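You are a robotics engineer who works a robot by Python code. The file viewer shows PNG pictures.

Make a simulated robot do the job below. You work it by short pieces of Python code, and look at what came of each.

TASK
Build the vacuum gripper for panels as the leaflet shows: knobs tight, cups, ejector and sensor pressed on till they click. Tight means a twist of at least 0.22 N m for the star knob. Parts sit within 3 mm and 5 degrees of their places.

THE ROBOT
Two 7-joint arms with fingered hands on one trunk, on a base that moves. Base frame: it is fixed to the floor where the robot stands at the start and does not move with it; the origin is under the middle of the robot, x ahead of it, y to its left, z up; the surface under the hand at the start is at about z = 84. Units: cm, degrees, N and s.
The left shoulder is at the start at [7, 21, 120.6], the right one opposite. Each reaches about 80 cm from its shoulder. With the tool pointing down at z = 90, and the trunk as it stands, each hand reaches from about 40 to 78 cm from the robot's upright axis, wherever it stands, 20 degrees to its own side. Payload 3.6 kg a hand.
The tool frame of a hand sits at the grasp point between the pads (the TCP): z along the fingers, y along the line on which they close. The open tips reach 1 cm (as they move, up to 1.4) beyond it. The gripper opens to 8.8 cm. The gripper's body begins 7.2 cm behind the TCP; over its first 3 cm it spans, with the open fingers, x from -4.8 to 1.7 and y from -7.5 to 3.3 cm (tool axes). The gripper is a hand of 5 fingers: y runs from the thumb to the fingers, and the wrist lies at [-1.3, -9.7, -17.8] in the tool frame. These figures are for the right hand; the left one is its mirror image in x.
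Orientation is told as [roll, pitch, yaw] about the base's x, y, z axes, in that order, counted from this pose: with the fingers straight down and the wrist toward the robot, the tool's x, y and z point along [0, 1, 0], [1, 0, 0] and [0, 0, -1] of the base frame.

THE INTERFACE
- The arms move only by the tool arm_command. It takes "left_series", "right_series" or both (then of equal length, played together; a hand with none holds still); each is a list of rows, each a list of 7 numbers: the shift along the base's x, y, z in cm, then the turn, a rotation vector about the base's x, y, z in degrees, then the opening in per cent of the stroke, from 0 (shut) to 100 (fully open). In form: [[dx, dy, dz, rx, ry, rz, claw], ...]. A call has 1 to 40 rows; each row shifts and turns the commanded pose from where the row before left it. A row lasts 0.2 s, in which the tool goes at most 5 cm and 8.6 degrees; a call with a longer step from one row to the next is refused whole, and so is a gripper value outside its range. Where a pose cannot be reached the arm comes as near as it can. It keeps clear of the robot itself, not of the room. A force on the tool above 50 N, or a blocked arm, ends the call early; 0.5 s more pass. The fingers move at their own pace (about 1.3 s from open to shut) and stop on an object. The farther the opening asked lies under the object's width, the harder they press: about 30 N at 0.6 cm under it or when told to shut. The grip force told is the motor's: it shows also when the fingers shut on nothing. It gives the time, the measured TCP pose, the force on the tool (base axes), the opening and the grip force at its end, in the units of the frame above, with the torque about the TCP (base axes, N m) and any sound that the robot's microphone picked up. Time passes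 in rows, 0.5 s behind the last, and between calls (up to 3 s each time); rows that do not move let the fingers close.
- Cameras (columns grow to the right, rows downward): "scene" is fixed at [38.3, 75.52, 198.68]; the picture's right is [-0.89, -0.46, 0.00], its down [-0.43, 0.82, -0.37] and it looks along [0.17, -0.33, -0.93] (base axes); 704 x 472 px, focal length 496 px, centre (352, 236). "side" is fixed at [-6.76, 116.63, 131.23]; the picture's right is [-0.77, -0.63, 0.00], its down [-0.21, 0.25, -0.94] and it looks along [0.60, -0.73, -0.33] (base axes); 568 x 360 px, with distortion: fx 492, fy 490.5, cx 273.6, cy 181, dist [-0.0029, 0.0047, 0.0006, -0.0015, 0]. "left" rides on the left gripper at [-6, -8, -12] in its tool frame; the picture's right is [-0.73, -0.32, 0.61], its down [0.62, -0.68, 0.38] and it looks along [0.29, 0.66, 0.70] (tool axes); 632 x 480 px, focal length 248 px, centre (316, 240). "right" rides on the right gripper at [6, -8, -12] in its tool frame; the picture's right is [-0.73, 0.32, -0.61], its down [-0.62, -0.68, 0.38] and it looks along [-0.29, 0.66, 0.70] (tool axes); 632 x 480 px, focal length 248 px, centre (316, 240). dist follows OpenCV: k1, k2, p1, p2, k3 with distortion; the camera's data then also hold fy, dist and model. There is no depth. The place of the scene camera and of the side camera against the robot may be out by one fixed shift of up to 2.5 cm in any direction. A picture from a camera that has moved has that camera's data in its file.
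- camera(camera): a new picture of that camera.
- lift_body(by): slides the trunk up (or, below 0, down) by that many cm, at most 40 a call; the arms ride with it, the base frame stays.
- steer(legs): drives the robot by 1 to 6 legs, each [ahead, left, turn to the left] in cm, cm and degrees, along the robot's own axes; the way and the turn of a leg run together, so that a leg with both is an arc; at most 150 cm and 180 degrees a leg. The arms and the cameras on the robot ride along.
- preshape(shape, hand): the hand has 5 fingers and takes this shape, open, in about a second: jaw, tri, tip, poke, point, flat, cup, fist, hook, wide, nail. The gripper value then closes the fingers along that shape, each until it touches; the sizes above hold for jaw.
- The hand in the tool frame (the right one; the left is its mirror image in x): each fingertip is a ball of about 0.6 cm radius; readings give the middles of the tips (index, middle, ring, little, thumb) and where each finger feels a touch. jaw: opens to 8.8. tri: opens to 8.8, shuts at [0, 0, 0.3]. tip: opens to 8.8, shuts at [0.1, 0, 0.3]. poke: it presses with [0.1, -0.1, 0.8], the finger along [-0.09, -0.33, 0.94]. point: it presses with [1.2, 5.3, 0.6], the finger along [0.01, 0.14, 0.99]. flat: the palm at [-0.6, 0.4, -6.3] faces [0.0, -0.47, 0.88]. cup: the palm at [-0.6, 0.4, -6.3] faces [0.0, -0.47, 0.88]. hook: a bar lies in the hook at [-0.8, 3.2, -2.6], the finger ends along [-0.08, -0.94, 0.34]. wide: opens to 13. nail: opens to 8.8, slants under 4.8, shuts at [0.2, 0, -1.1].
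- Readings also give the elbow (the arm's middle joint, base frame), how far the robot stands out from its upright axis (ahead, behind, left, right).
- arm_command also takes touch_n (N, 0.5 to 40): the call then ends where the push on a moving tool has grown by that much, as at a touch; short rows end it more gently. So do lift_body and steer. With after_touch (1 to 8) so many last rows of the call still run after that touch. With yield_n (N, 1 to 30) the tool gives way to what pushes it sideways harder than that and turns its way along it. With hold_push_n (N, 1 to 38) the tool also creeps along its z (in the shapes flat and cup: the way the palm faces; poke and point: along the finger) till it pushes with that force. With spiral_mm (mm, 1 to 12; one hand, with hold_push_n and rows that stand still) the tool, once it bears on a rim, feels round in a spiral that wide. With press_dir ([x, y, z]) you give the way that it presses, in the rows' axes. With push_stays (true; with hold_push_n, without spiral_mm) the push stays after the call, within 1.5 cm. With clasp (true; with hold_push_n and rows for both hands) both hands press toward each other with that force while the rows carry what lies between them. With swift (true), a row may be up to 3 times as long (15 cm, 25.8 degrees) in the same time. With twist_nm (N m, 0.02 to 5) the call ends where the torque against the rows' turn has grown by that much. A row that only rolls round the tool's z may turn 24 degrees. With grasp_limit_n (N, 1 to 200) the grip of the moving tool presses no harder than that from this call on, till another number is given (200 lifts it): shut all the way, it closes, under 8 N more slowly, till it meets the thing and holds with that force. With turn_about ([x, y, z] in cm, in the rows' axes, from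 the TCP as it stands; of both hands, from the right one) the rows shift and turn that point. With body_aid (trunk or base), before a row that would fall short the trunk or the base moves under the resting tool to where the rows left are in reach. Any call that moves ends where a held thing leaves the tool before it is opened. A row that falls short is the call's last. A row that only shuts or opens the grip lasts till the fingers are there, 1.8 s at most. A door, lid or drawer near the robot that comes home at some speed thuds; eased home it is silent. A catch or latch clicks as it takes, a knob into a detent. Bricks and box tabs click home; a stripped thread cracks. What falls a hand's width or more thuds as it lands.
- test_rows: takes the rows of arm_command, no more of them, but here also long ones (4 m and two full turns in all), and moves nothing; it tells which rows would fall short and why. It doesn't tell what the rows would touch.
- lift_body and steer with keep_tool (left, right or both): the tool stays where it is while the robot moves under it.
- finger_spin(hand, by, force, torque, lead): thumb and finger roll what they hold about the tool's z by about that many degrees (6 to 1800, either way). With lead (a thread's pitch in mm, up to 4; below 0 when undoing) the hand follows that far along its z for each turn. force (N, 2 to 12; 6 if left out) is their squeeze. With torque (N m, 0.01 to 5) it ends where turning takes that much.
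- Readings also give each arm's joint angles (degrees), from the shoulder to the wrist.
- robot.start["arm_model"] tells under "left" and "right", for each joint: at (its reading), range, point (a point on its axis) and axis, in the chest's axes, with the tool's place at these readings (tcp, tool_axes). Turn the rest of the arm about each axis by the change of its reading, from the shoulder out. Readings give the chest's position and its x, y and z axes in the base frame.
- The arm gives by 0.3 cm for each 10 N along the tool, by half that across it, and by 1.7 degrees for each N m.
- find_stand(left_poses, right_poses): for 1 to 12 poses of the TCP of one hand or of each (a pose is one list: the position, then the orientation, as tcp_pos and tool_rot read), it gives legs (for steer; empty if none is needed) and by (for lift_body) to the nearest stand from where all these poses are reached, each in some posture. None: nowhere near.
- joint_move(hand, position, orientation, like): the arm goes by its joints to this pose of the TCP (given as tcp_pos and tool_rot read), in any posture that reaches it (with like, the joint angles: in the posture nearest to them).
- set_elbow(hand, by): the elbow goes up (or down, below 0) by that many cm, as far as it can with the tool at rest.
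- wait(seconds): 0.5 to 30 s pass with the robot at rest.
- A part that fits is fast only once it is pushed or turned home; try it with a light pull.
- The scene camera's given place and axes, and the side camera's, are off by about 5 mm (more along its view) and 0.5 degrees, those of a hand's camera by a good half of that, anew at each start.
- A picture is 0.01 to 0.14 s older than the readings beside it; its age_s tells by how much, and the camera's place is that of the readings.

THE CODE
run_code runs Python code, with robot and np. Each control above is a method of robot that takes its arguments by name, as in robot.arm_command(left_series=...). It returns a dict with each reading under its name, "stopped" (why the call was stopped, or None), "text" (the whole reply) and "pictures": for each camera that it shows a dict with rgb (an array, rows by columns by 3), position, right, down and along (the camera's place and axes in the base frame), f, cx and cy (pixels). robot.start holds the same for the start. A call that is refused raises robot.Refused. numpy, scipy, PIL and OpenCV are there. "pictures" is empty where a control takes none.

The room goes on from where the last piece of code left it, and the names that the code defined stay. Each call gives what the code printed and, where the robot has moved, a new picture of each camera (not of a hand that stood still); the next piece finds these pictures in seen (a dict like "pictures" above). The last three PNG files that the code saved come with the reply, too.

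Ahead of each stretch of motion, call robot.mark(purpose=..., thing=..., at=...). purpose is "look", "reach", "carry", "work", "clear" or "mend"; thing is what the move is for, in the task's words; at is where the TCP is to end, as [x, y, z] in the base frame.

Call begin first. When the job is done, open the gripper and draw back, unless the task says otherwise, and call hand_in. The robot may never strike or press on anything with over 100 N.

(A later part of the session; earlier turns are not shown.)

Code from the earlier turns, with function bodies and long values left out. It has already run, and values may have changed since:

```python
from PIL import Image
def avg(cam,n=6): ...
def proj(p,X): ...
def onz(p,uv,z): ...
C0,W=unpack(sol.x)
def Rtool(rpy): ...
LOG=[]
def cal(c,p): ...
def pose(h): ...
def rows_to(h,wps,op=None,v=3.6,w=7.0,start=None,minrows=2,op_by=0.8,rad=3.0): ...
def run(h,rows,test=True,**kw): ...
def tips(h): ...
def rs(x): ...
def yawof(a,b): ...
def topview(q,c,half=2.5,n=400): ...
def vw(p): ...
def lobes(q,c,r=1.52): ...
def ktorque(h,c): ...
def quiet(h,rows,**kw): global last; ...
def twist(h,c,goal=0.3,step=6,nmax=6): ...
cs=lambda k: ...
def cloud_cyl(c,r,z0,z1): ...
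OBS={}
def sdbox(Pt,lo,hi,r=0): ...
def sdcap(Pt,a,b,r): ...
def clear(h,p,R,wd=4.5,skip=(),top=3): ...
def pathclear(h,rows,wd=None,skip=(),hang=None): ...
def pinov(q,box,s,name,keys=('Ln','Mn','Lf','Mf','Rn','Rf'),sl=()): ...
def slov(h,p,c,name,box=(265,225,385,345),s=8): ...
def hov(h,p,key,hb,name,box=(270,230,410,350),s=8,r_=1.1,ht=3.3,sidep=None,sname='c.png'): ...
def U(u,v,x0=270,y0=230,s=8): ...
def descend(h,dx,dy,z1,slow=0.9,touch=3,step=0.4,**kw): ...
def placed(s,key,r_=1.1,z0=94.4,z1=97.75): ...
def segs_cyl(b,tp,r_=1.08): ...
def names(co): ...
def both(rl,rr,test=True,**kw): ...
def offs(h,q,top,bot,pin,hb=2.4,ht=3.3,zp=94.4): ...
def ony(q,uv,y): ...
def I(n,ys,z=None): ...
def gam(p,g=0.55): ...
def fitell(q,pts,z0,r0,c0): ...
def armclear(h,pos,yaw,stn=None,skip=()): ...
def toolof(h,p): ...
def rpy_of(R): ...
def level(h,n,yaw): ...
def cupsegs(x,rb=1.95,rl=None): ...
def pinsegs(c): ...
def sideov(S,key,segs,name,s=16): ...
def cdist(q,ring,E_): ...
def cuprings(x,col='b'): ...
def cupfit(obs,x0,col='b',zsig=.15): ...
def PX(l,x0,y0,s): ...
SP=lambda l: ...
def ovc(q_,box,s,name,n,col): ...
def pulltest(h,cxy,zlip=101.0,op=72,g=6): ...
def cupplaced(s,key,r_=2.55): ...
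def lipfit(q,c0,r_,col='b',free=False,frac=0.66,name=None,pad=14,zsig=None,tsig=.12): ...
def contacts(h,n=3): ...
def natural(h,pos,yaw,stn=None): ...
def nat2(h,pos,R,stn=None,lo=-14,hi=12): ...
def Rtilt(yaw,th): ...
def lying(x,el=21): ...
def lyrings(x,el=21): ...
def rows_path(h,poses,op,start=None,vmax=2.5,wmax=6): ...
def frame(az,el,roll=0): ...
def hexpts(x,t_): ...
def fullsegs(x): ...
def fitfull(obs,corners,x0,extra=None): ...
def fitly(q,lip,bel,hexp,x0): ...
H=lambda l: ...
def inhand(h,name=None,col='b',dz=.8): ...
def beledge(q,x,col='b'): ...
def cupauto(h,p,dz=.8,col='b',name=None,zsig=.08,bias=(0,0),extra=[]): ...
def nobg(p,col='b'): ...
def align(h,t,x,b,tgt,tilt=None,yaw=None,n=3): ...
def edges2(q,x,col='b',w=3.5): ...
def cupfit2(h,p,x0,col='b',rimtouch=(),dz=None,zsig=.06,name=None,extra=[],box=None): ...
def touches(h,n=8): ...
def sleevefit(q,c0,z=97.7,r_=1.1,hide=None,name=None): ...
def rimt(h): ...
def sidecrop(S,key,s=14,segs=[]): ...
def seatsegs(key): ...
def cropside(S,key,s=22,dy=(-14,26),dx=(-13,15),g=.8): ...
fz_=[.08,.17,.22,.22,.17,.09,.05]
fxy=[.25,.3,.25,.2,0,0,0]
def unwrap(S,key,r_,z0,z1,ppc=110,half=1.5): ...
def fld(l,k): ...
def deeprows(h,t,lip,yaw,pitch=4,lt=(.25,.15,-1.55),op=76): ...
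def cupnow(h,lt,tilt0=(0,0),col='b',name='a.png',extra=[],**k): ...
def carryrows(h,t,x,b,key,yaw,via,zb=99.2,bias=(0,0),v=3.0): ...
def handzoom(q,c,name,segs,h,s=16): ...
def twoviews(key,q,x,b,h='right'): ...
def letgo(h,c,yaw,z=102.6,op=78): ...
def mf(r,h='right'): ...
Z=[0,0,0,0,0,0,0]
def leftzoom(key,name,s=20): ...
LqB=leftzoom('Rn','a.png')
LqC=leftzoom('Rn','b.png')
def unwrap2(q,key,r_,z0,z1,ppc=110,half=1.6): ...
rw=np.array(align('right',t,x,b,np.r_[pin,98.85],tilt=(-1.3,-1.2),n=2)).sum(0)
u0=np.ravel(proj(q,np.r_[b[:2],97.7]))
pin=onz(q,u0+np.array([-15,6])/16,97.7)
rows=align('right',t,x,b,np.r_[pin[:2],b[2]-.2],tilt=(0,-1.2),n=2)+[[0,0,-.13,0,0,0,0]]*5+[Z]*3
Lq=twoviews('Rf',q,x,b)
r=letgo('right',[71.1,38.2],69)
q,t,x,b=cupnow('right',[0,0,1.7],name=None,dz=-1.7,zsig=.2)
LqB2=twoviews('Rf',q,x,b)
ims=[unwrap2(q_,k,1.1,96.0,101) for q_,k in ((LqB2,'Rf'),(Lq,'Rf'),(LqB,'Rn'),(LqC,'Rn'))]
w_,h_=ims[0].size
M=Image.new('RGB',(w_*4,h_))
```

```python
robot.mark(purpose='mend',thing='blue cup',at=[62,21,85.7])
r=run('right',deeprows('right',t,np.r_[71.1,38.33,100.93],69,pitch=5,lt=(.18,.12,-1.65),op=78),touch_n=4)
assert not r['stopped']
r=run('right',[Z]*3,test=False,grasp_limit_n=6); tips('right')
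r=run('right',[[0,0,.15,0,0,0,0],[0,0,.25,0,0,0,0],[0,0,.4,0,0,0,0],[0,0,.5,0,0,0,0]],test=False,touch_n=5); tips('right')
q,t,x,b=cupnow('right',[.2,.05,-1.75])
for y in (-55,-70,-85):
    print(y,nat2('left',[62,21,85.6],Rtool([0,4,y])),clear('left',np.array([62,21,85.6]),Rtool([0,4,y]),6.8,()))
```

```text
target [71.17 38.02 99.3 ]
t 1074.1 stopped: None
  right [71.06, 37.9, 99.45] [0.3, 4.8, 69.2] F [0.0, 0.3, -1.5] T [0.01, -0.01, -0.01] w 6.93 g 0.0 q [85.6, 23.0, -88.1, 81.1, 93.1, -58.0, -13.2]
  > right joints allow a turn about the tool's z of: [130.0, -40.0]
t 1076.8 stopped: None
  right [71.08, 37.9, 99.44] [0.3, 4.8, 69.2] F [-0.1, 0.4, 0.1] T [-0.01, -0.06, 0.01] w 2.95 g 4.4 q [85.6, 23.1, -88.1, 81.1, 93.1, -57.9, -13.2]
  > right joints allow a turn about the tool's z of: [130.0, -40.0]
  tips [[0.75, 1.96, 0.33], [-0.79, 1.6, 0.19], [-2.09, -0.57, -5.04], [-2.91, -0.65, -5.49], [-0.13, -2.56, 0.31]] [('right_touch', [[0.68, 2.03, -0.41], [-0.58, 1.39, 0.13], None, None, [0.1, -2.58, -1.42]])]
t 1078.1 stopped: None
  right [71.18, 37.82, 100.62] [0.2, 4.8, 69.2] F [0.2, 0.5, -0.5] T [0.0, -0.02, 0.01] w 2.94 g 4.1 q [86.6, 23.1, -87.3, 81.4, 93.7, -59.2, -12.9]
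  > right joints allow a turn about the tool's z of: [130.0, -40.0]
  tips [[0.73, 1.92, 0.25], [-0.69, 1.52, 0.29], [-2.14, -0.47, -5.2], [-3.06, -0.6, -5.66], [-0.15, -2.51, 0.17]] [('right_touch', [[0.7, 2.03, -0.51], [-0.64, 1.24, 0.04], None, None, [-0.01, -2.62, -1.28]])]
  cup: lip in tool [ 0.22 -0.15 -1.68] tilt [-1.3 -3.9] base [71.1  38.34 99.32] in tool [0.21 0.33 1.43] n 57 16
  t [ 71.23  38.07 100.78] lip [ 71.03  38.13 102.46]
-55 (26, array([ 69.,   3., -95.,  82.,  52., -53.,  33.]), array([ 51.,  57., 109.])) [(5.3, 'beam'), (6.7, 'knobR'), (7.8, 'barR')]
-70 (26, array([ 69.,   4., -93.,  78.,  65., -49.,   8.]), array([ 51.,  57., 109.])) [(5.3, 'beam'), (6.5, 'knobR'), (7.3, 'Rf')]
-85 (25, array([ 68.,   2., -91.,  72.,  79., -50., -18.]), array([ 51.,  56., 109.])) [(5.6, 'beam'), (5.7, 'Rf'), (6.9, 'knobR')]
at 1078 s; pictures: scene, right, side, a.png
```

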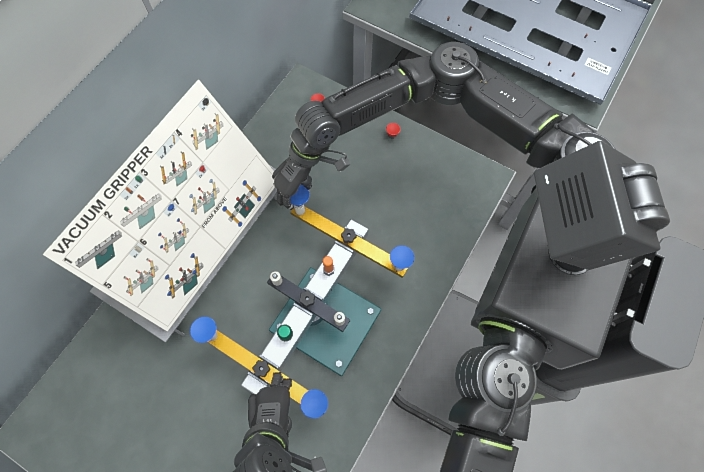

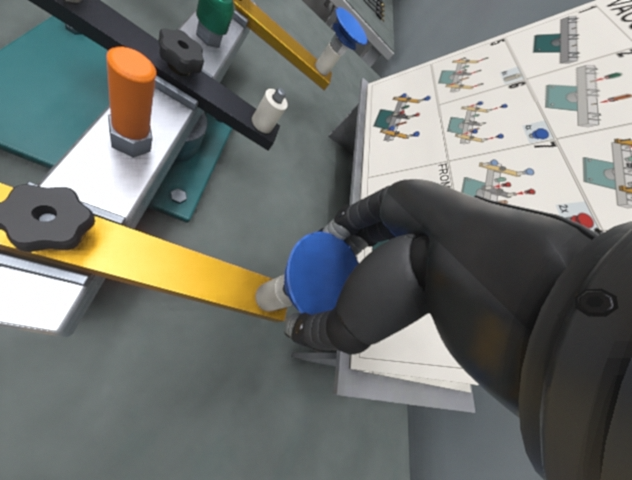

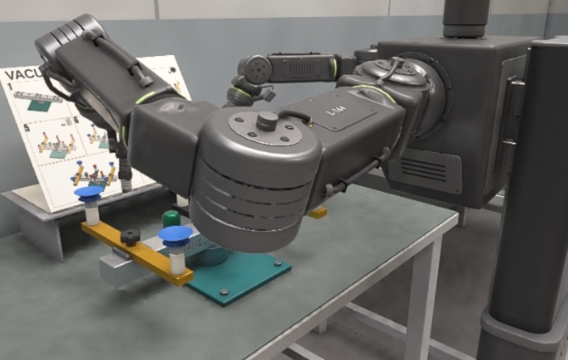

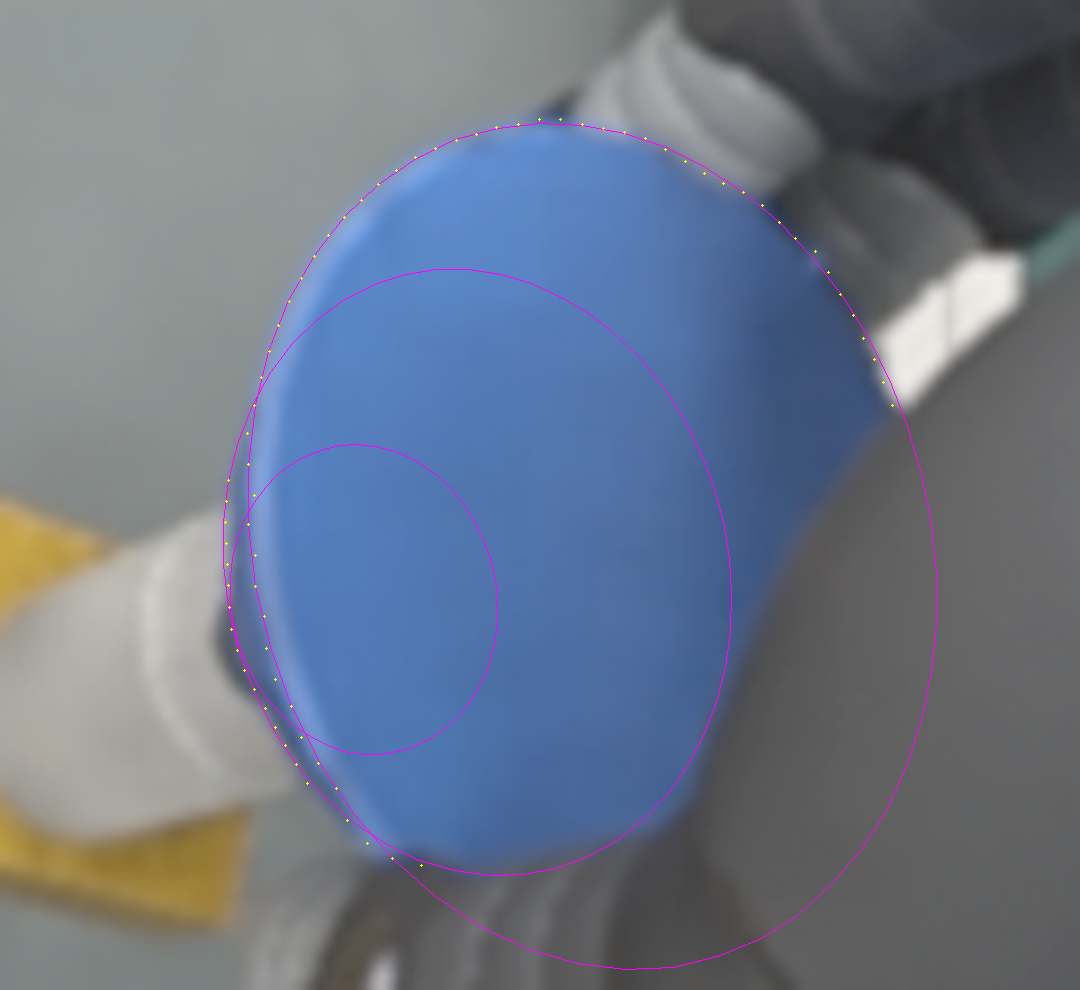

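```python
for c in [(37,46),(36,50),(37,28),(42,26),(50,24),(70,23),(76,22)]:
    o=[]
    for h,ys in (('right',range(20,150,20)),('left',range(-140,-20,20))):
        best=None
        for y in ys:
            Rg=Rtool([0,4,y]); n=nat2(h,[*c,85.6],Rg,lo=-12,hi=12)
            if n is None: continue
            cl=clear(h,np.array([*c,85.6]),Rg,6.8,())[0]; sc_=min(n[0]/6,cl[0])
            if best is None or sc_>best[0]: best=(round(sc_,1),y,n[0],cl,list(n[2]))
        o.append(best)
    print(c,o)
for stn in [(15.5,36.7,20,0),(15,50,0,0),(15,45,15,0)]:
    print(stn,[(y,nat2('right',[46.7,74,99.3],Rtool([0,5,y]),stn)) for y in (90,110,130)])
```

```text
(37, 46) [(2.2, 60, 13, (2.4, 'Rn'), [np.float64(52.0), np.float64(19.0), np.float64(116.0)]), (1.5, -140, 9, (2.1, 'Rn'), [np.float64(42.0), np.float64(79.0), np.float64(111.0)])]
(36, 50) [(2.2, 60, 13, (4.4, 'Rn'), [np.float64(52.0), np.float64(23.0), np.float64(115.0)]), (1.0, -140, 6, (4.4, 'Mn'), [np.float64(38.0), np.float64(82.0), np.float64(111.0)])]
(37, 28) [(1.5, 140, 9, (7.0, 'barR'), [np.float64(48.0), np.float64(-1.0), np.float64(119.0)]), (2.0, -80, 13, (2.0, 'Rn'), [np.float64(51.0), np.float64(61.0), np.float64(111.0)])]
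(42, 26) [(2.8, 140, 17, (6.0, 'barR'), [np.float64(46.0), np.float64(-3.0), np.float64(119.0)]), (2.0, -40, 12, (4.1, 'Rn'), [np.float64(52.0), np.float64(52.0), np.float64(119.0)])]
(50, 24) [(4.8, 120, 29, (5.1, 'beam'), [np.float64(43.0), np.float64(-7.0), np.float64(115.0)]), (3.7, -140, 24, (3.7, 'barR'), [np.float64(52.0), np.float64(56.0), np.float64(114.0)])]
(70, 23) [(6.7, 40, 40, (6.7, 'leaflet'), [np.float64(45.0), np.float64(-3.0), np.float64(113.0)]), (3.8, -40, 23, (4.2, 'Rf'), [np.float64(51.0), np.float64(55.0), np.float64(109.0)])]
(76, 22) [(6.5, 20, 39, (6.7, 'leaflet'), [np.float64(48.0), np.float64(-0.0), np.float64(115.0)]), (1.7, -40, 10, (3.4, 'Rf'), [np.float64(50.0), np.float64(48.0), np.float64(111.0)])]
(15.5, 36.7, 20, 0) [(90, (12, array([ 86., -11., -91.,  77.,  76., -59.,  20.]), array([ 52.,  24., 119.]))), (110, (11, array([ 86., -12., -90.,  69.,  91., -58., -10.]), array([ 52.,  25., 118.]))), (130, (7, array([ 85., -16., -89.,  59., 106., -64., -41.]), array([ 51.,  27., 118.])))]
(15, 50, 0, 0) [(90, (13, array([ 82., -10., -88.,  93.,  75., -62.,  14.]), array([ 51.,  37., 116.]))), (110, (11, array([ 87., -11., -92.,  86.,  95., -57., -16.]), array([ 51.,  38., 119.]))), (130, (8, array([ 86., -15., -92.,  76., 108., -64., -44.]), array([ 51.,  39., 119.])))]
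(15, 45, 15, 0) [(90, (21, array([ 87.,  -1., -92.,  94.,  74., -59.,  24.]), array([ 52.,  27., 119.]))), (110, (21, array([ 86.,  -2., -91.,  88.,  89., -57.,  -6.]), array([ 52.,  28., 119.]))), (130, (18, array([ 86.,  -5., -90.,  79., 104., -62., -35.]), array([ 52.,  29., 118.])))]
at 1078 s; pictures: none, as the robot has not moved
```

```python
OBS['Rf']=np.vstack([cloud_cyl(W['Rf'],1.1,94.4,97.7),cloud_cyl(W['Rf'],.5,97.7,98.5)])
e=rpy_of(pose('right')[1])
rr=rows_to('right',[(71.1,37.6,103.5,e),(68,15,103,np.r_[e[:2],35])],v=2.8,w=5)
c=np.array([71.15,38.35])
rl=rows_to('left',[(60,62,110,-52),(70,41,105,-58),(*c,100.3,-60)],op=44,v=3.4,rad=5)
print(len(rl),len(rr),pathclear('left',rl),pathclear('right',rr,wd=4.5,hang=(1.5,1.3),skip=('Rf',)))
robot.mark(purpose='mend',thing='sleeve',at=[*map(float,c),96.8])
r=both(rl,rr); tips('right'); print(r['left_elbow'])
p=avg('left',10); q=cal('left',p); t,R_=toolof('left',p); print(t)
handzoom(q,W['Rf'],'a.png',pinsegs(W['Rf']),'left')
```

```text
17 12 [(1.7, 'Rf'), (4.8, 'barR'), (6.0, 'leaflet'), (8.0, 'ej')] [(4.5, 'held-barR'), (5.5, 'barR'), (6.7, 'leaflet'), (7.9, 'held-leaflet')]
t 1082.6 stopped: None
  left [71.19, 37.97, 100.35] [-0.2, 0.0, -60.0] F [-0.2, -0.4, 1.0] T [0.0, 0.01, 0.03] w 3.81 g 0.1 q [89.2, 30.4, -92.6, 90.3, 89.3, -49.9, 0.0]
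  right [67.95, 14.89, 102.96] [0.4, 4.8, 35.1] F [-0.2, -0.5, 0.0] T [0.0, 0.03, -0.02] w 2.93 g 5.1 q [92.7, 61.1, -90.9, 107.2, 85.0, -59.2, 12.9]
  > left joints allow a turn about the tool's z of: [60.0, -130.0]
  > right joints allow a turn about the tool's z of: [110.0, -70.0]
  tips [[0.69, 2.01, 0.31], [-0.69, 1.52, 0.29], [-2.07, -0.41, -5.3], [-3.08, -0.46, -5.81], [-0.12, -2.38, 0.19]] [('right_touch', [[0.73, 2.4, -1.96], [-0.61, 1.36, 0.12], None, None, [-0.03, -2.65, -1.31]])]
[50.01, 70.69, 119.78]
[ 71.07  38.04 100.29]
at 1083 s; pictures: scene, right, left, side, a.png
```

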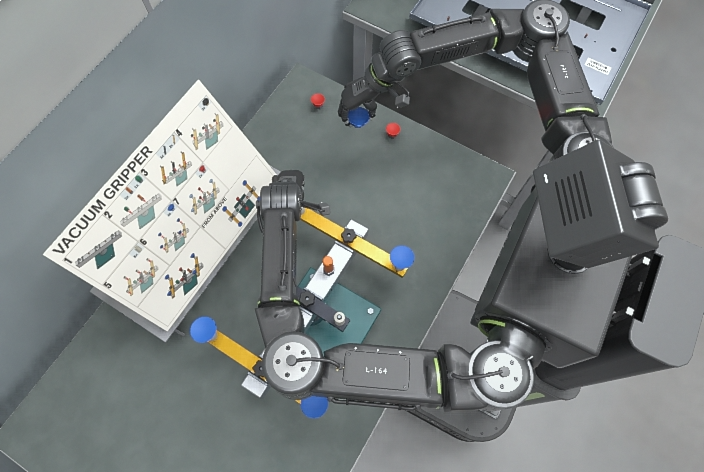

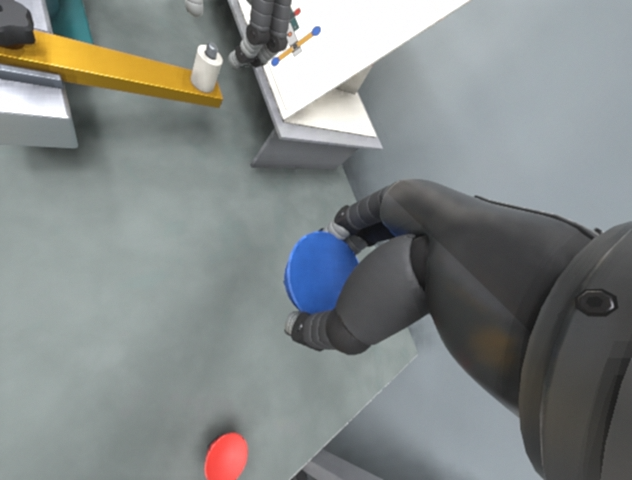

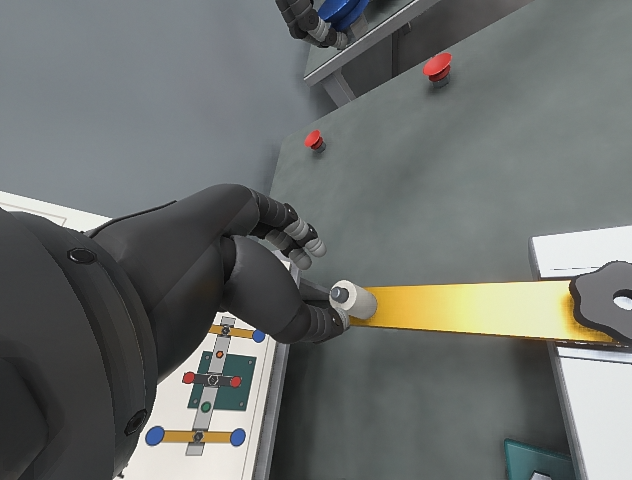

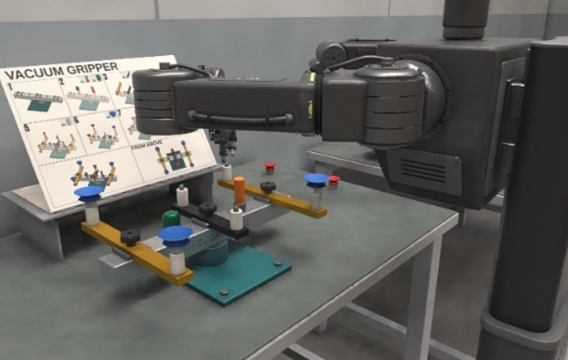

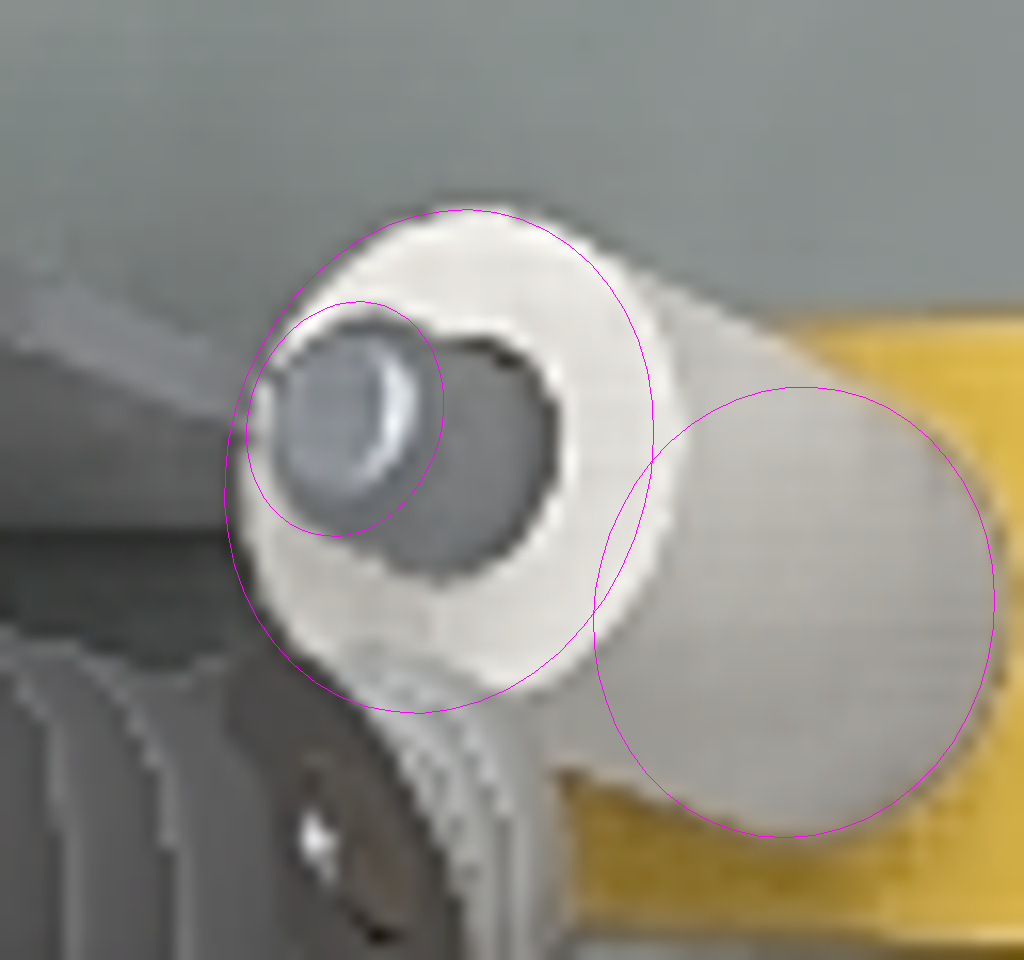

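```python
import inspect
names=['avg','gam','cal','proj','onz','over','pose','toolof','show','tips','mf','rows_to','run','go','grip','both','pathclear','clear','natural','nat2','rpy_of','level','lipfit','cupfit2','cupnow','rimt','align','deeprows','carryrows','letgo','handzoom','twoviews','leftzoom','sideov','unwrap','unwrap2','pinsegs','cuprings','pulltest','cupplaced']
from PIL import Image
S=avg('side'); C=avg('scene'); L=avg('left')
print(type(S), S.keys() if hasattr(S,'keys') else None)
Image.fromarray(np.clip(S['rgb'],0,255).astype('uint8')).resize((1136,720),Image.BICUBIC).save('a.png')
Image.fromarray(np.clip(C['rgb'],0,255).astype('uint8')).resize((1408,944),Image.BICUBIC).save('b.png')
Image.fromarray(np.clip(L['rgb'],0,255).astype('uint8')).resize((1264,960),Image.BICUBIC).save('c.png')
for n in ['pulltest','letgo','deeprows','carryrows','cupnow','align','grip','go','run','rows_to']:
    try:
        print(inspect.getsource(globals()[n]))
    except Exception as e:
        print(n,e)
```

```text
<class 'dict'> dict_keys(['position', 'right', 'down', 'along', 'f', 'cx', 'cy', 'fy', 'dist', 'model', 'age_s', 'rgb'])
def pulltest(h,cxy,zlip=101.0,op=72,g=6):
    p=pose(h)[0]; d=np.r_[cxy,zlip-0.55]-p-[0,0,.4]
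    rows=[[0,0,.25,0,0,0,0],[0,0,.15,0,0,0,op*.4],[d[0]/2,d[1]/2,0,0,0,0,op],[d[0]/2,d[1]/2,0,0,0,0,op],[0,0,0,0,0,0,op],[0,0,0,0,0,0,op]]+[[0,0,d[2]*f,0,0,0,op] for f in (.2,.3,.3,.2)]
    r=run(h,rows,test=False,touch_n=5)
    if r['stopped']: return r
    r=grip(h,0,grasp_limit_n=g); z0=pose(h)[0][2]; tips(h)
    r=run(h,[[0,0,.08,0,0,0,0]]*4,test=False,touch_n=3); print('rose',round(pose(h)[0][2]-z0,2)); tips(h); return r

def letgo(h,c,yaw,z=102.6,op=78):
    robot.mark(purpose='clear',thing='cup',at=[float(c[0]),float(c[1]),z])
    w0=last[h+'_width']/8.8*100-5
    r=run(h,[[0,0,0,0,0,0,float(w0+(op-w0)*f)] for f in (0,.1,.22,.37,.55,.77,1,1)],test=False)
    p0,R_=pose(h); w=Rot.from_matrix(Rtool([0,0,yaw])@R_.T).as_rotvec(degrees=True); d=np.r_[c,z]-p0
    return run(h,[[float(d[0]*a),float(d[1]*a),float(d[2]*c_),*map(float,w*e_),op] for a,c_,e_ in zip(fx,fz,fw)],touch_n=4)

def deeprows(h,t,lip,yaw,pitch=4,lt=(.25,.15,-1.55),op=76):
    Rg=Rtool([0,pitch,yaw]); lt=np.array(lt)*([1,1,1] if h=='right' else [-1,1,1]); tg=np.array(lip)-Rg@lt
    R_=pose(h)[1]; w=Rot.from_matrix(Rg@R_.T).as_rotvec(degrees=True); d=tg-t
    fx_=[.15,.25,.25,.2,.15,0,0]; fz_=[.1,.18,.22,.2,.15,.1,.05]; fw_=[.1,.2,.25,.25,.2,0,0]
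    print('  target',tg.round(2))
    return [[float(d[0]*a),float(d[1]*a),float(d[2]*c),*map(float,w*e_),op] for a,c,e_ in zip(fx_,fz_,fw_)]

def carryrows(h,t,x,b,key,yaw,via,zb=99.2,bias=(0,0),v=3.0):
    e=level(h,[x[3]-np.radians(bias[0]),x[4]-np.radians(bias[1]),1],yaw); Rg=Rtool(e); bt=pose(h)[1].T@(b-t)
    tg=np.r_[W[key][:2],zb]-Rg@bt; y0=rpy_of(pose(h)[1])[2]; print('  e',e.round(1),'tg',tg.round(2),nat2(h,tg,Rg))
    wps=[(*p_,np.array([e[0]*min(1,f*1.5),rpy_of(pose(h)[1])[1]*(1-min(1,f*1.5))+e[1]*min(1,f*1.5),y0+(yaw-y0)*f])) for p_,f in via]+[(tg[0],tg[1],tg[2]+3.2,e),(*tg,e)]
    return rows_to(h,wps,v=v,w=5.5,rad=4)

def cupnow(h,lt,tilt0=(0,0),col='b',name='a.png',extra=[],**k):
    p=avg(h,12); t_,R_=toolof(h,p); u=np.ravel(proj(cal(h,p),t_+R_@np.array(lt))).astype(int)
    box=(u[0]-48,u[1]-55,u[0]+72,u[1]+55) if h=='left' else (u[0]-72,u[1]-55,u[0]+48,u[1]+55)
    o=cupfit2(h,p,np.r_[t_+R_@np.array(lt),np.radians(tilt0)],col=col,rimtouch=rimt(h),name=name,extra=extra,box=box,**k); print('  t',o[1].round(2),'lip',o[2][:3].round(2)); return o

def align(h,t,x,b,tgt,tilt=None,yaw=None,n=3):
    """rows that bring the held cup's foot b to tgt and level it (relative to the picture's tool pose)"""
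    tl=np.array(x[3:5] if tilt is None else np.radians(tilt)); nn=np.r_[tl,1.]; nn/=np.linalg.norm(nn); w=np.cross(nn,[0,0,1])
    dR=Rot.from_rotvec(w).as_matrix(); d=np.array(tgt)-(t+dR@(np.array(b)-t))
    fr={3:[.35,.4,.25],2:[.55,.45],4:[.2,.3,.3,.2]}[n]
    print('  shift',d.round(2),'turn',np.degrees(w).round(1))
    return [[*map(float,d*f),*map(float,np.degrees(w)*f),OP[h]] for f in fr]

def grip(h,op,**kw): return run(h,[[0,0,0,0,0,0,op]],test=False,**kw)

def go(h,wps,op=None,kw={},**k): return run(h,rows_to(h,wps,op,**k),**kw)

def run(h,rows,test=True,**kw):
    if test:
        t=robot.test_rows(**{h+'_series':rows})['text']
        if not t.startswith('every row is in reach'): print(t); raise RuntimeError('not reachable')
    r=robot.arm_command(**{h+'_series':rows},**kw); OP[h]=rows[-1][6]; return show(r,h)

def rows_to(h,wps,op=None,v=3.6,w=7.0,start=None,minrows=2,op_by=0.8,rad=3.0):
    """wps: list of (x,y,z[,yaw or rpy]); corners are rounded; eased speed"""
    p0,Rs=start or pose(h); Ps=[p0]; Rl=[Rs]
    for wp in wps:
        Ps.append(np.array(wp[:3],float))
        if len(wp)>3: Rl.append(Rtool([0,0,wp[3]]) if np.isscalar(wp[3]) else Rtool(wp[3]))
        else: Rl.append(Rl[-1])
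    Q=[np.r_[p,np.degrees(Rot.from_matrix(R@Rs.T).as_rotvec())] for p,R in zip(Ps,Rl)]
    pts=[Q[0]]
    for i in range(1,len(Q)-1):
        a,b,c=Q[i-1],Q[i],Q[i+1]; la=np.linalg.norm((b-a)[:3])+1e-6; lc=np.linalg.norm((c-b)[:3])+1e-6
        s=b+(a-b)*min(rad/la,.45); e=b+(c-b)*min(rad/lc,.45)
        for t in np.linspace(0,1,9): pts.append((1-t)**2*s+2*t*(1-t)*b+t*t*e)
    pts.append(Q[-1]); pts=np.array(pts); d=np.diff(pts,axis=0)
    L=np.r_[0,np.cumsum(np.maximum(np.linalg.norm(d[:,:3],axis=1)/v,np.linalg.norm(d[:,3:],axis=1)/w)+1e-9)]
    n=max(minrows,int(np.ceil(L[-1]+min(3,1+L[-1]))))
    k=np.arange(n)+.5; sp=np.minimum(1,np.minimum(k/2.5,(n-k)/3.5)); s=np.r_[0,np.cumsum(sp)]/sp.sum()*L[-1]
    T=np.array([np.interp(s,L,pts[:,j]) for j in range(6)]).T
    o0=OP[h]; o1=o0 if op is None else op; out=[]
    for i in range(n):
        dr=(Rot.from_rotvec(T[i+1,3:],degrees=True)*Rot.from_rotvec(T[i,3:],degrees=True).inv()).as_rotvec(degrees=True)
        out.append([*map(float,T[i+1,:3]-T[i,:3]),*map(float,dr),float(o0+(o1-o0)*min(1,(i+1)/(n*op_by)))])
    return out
at 1083 s; pictures: a.png, b.png, c.png
```

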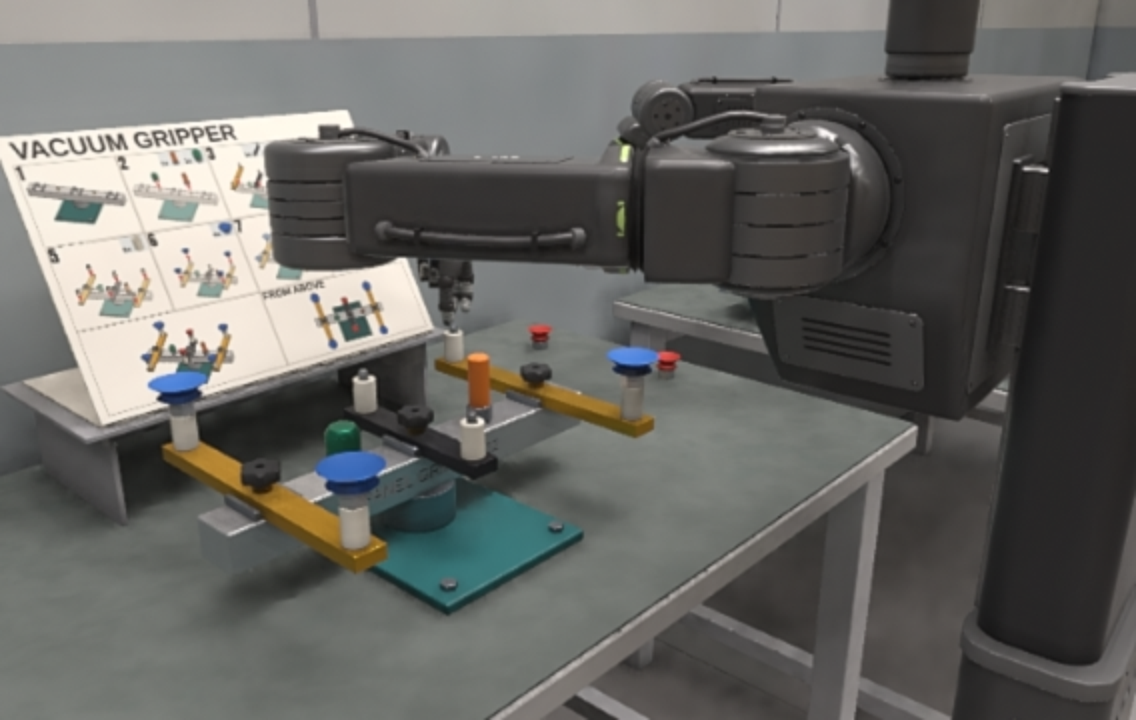

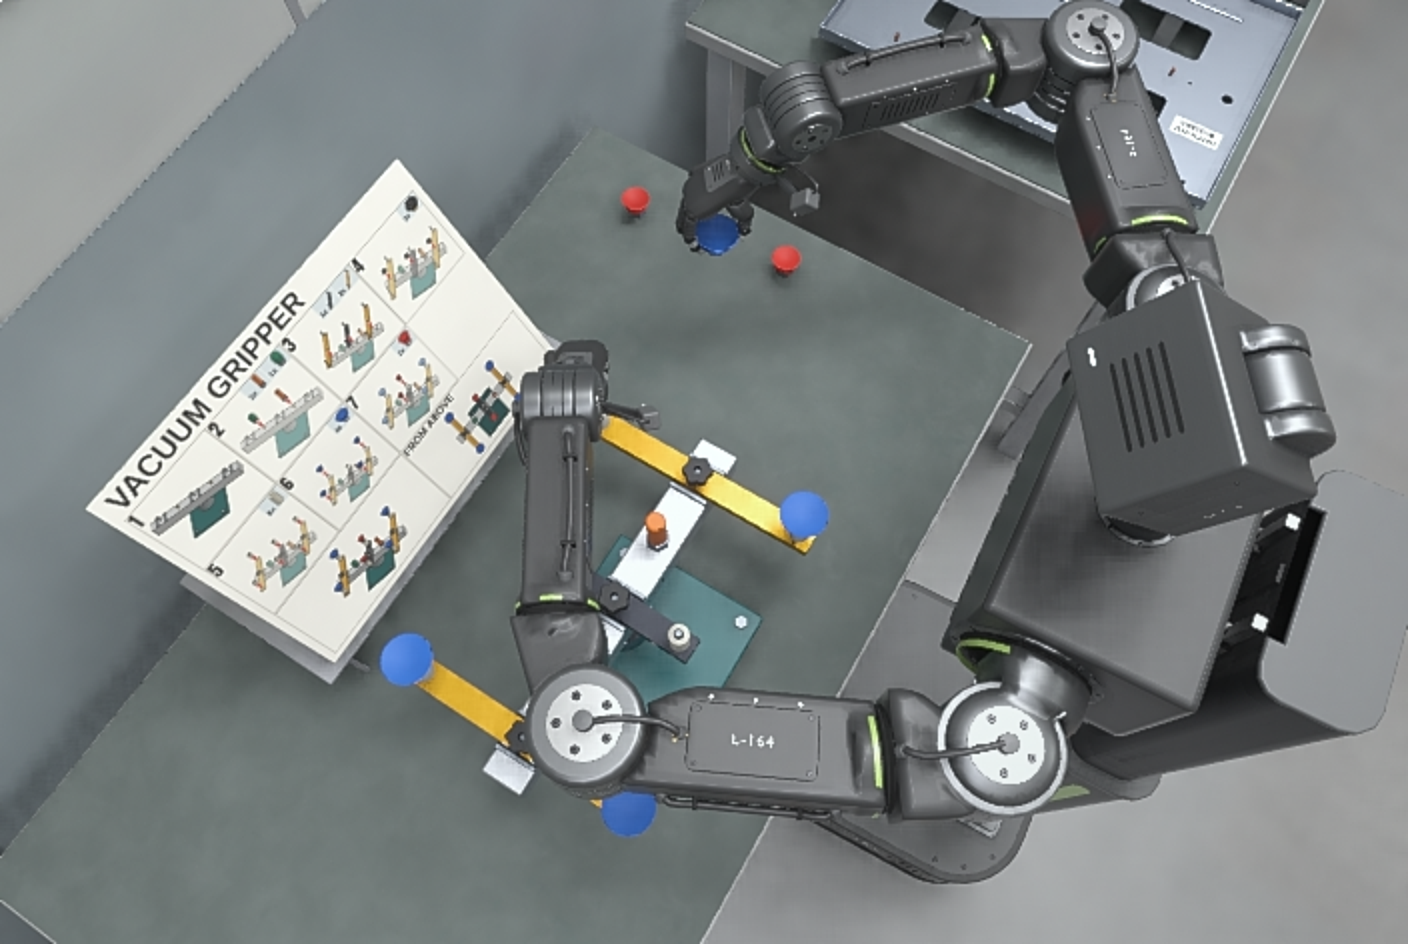

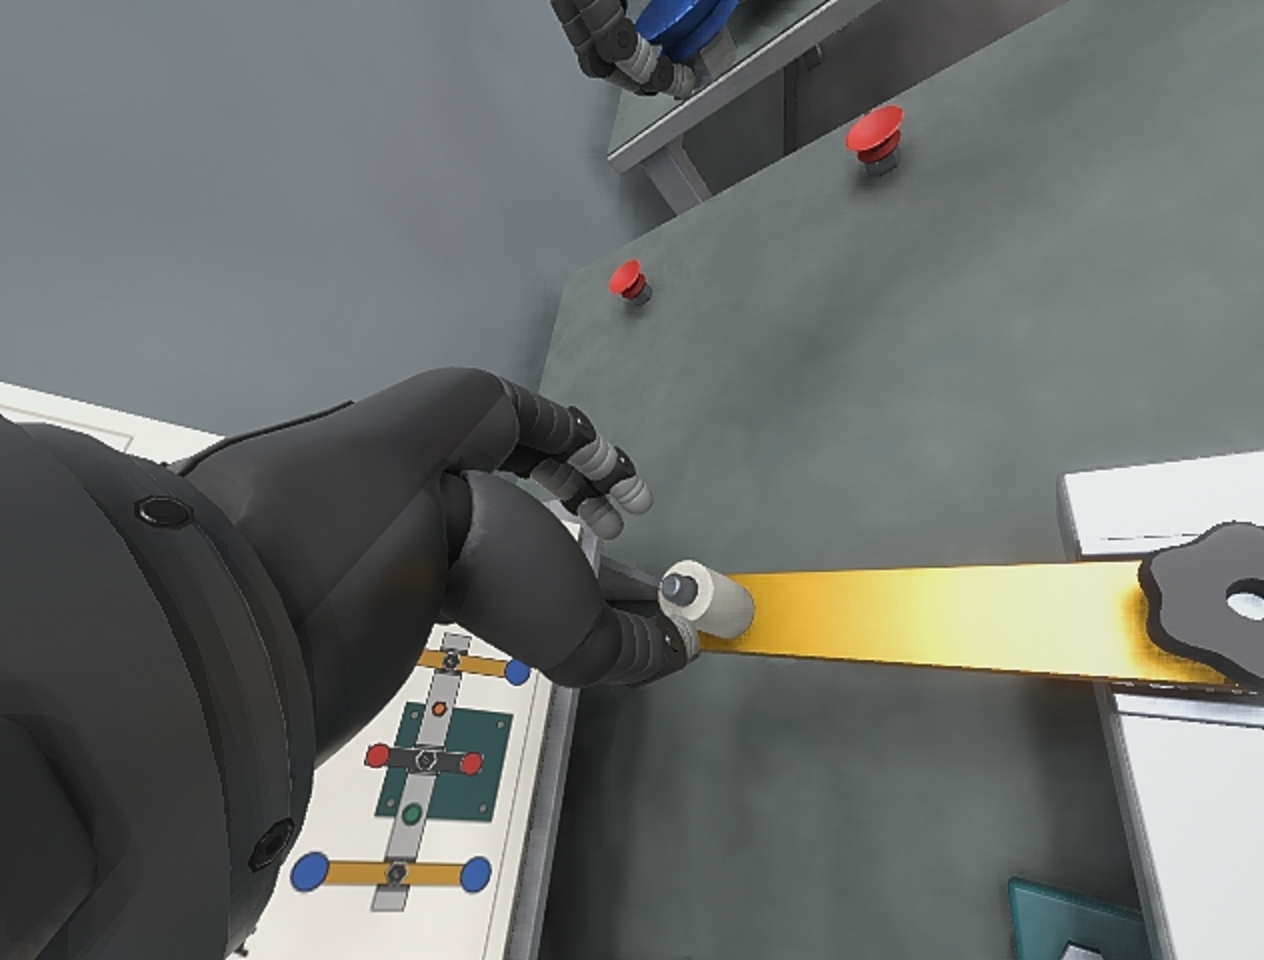

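```python
L=avg('left',16)
im=np.clip(L['rgb'],0,255).astype('uint8')
Image.fromarray(im[265:335,315:395]).resize((1280,1120),Image.BICUBIC).save('a.png')
```

```text
at 1083 s; pictures: a.png
```

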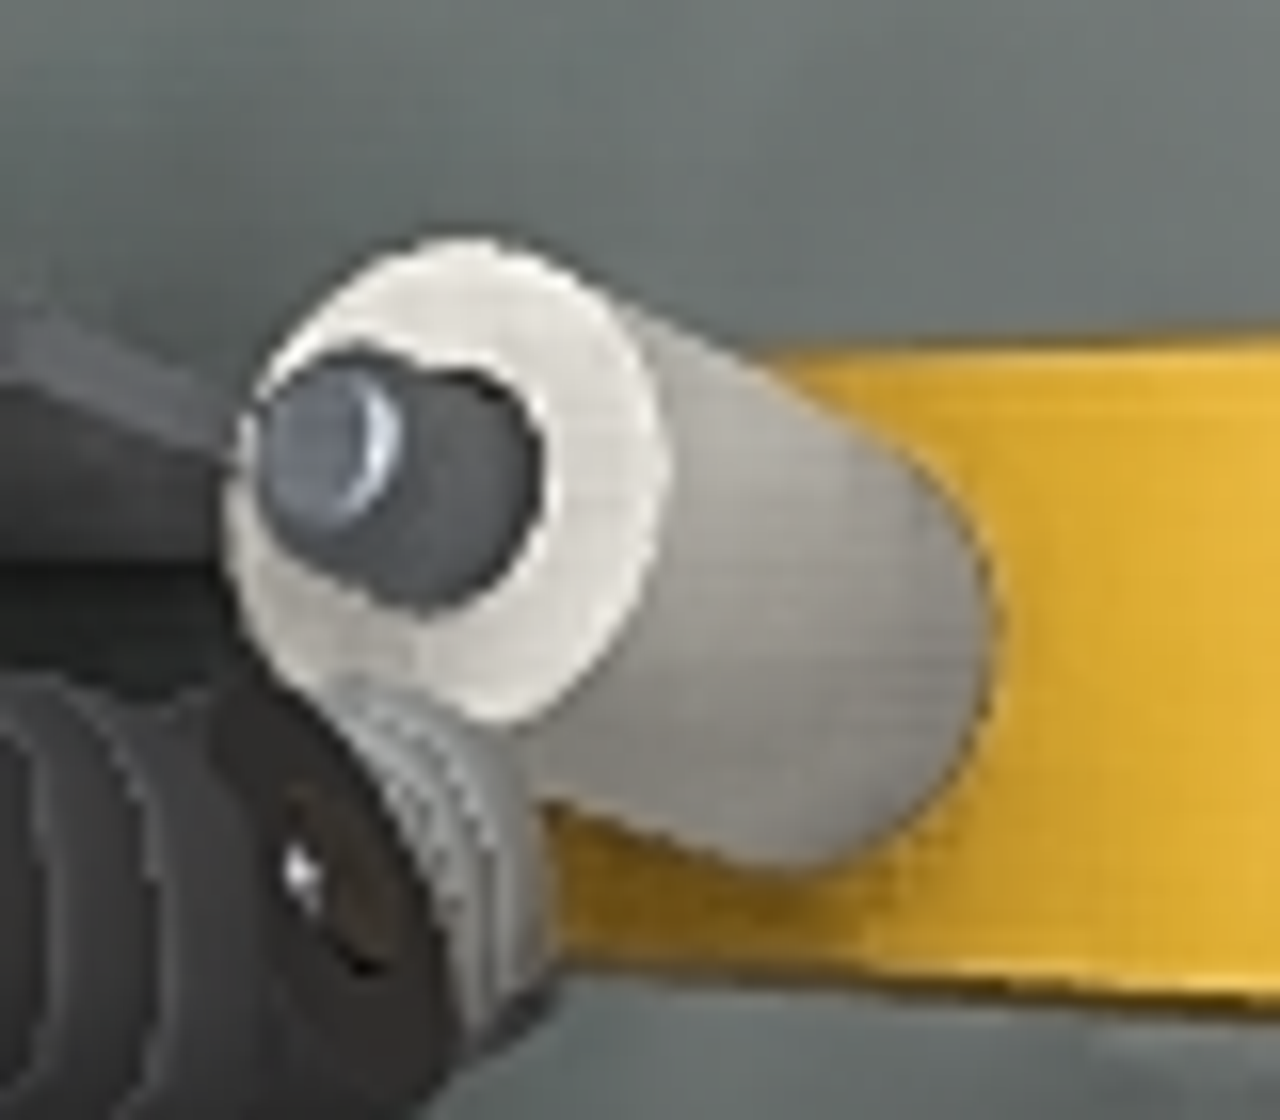

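```python
import re
def brief(t):
    d={}
    for l in t.split('\n'):
        m=re.match(r'(\w[\w ]*?)\s*[:=]\s*(.*)',l)
        if m: d[m.group(1)]=m.group(2)
    return d
print(LOG[-1][:1500])
print(len(LOG))
```

```text
time_s: 1082.6
left_tcp_pos: [71.19, 37.97, 100.35]
left_tool_rot: [-0.2, 0.0, -60.0]
left_wrist_force: [-0.2, -0.4, 1.0]
left_ft_torque: [0.0, 0.01, 0.03]
left_width: 3.81
left_grip_force: 0.1
left_shape: tri
left_fingertips: [[-0.68, 2.49, 0.3], [0.78, 2.54, 0.38], [2.13, -0.63, -4.65], [3.13, -0.73, -5.23], [-0.04, -2.62, 0.28]]
left_joint angles: [89.2, 30.4, -92.6, 90.3, 89.3, -49.9, 0.0]
left_elbow: [50.01, 70.69, 119.78]
right_tcp_pos: [67.95, 14.89, 102.96]
right_tool_rot: [0.4, 4.8, 35.1]
right_wrist_force: [-0.2, -0.5, 0.0]
right_ft_torque: [0.0, 0.03, -0.02]
right_width: 2.93
right_grip_force: 5.1
right_shape: tri
right_fingertips: [[0.69, 2.01, 0.31], [-0.69, 1.52, 0.29], [-2.07, -0.41, -5.3], [-3.08, -0.46, -5.81], [-0.12, -2.38, 0.19]]
right_touch: [[0.73, 2.4, -1.96], [-0.61, 1.36, 0.12], -, -, [-0.03, -2.65, -1.31]]
right_joint angles: [92.7, 61.1, -90.9, 107.2, 85.0, -59.2, 12.9]
right_elbow: [39.36, -9.62, 121.01]
left joints allow a turn about the tool's z of: [60.0, -130.0]
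right joints allow a turn about the tool's z of: [110.0, -70.0]
trunk travel left (down, up): [-73.9, 20.1]
robot x, y, heading: [15.49, 36.75, -0.1]
stands out: [61.6, 26.7, 40.5, 53.2]
chest position: [15.45, 36.85, 120.35]
chest axes: [[1.0, -0.0014, -0.0032], [0.0014, 1.0, 0.0007], [0.0032, -0.0007, 1.0]]
254
at 1083 s; pictures: none, as the robot has not moved
```

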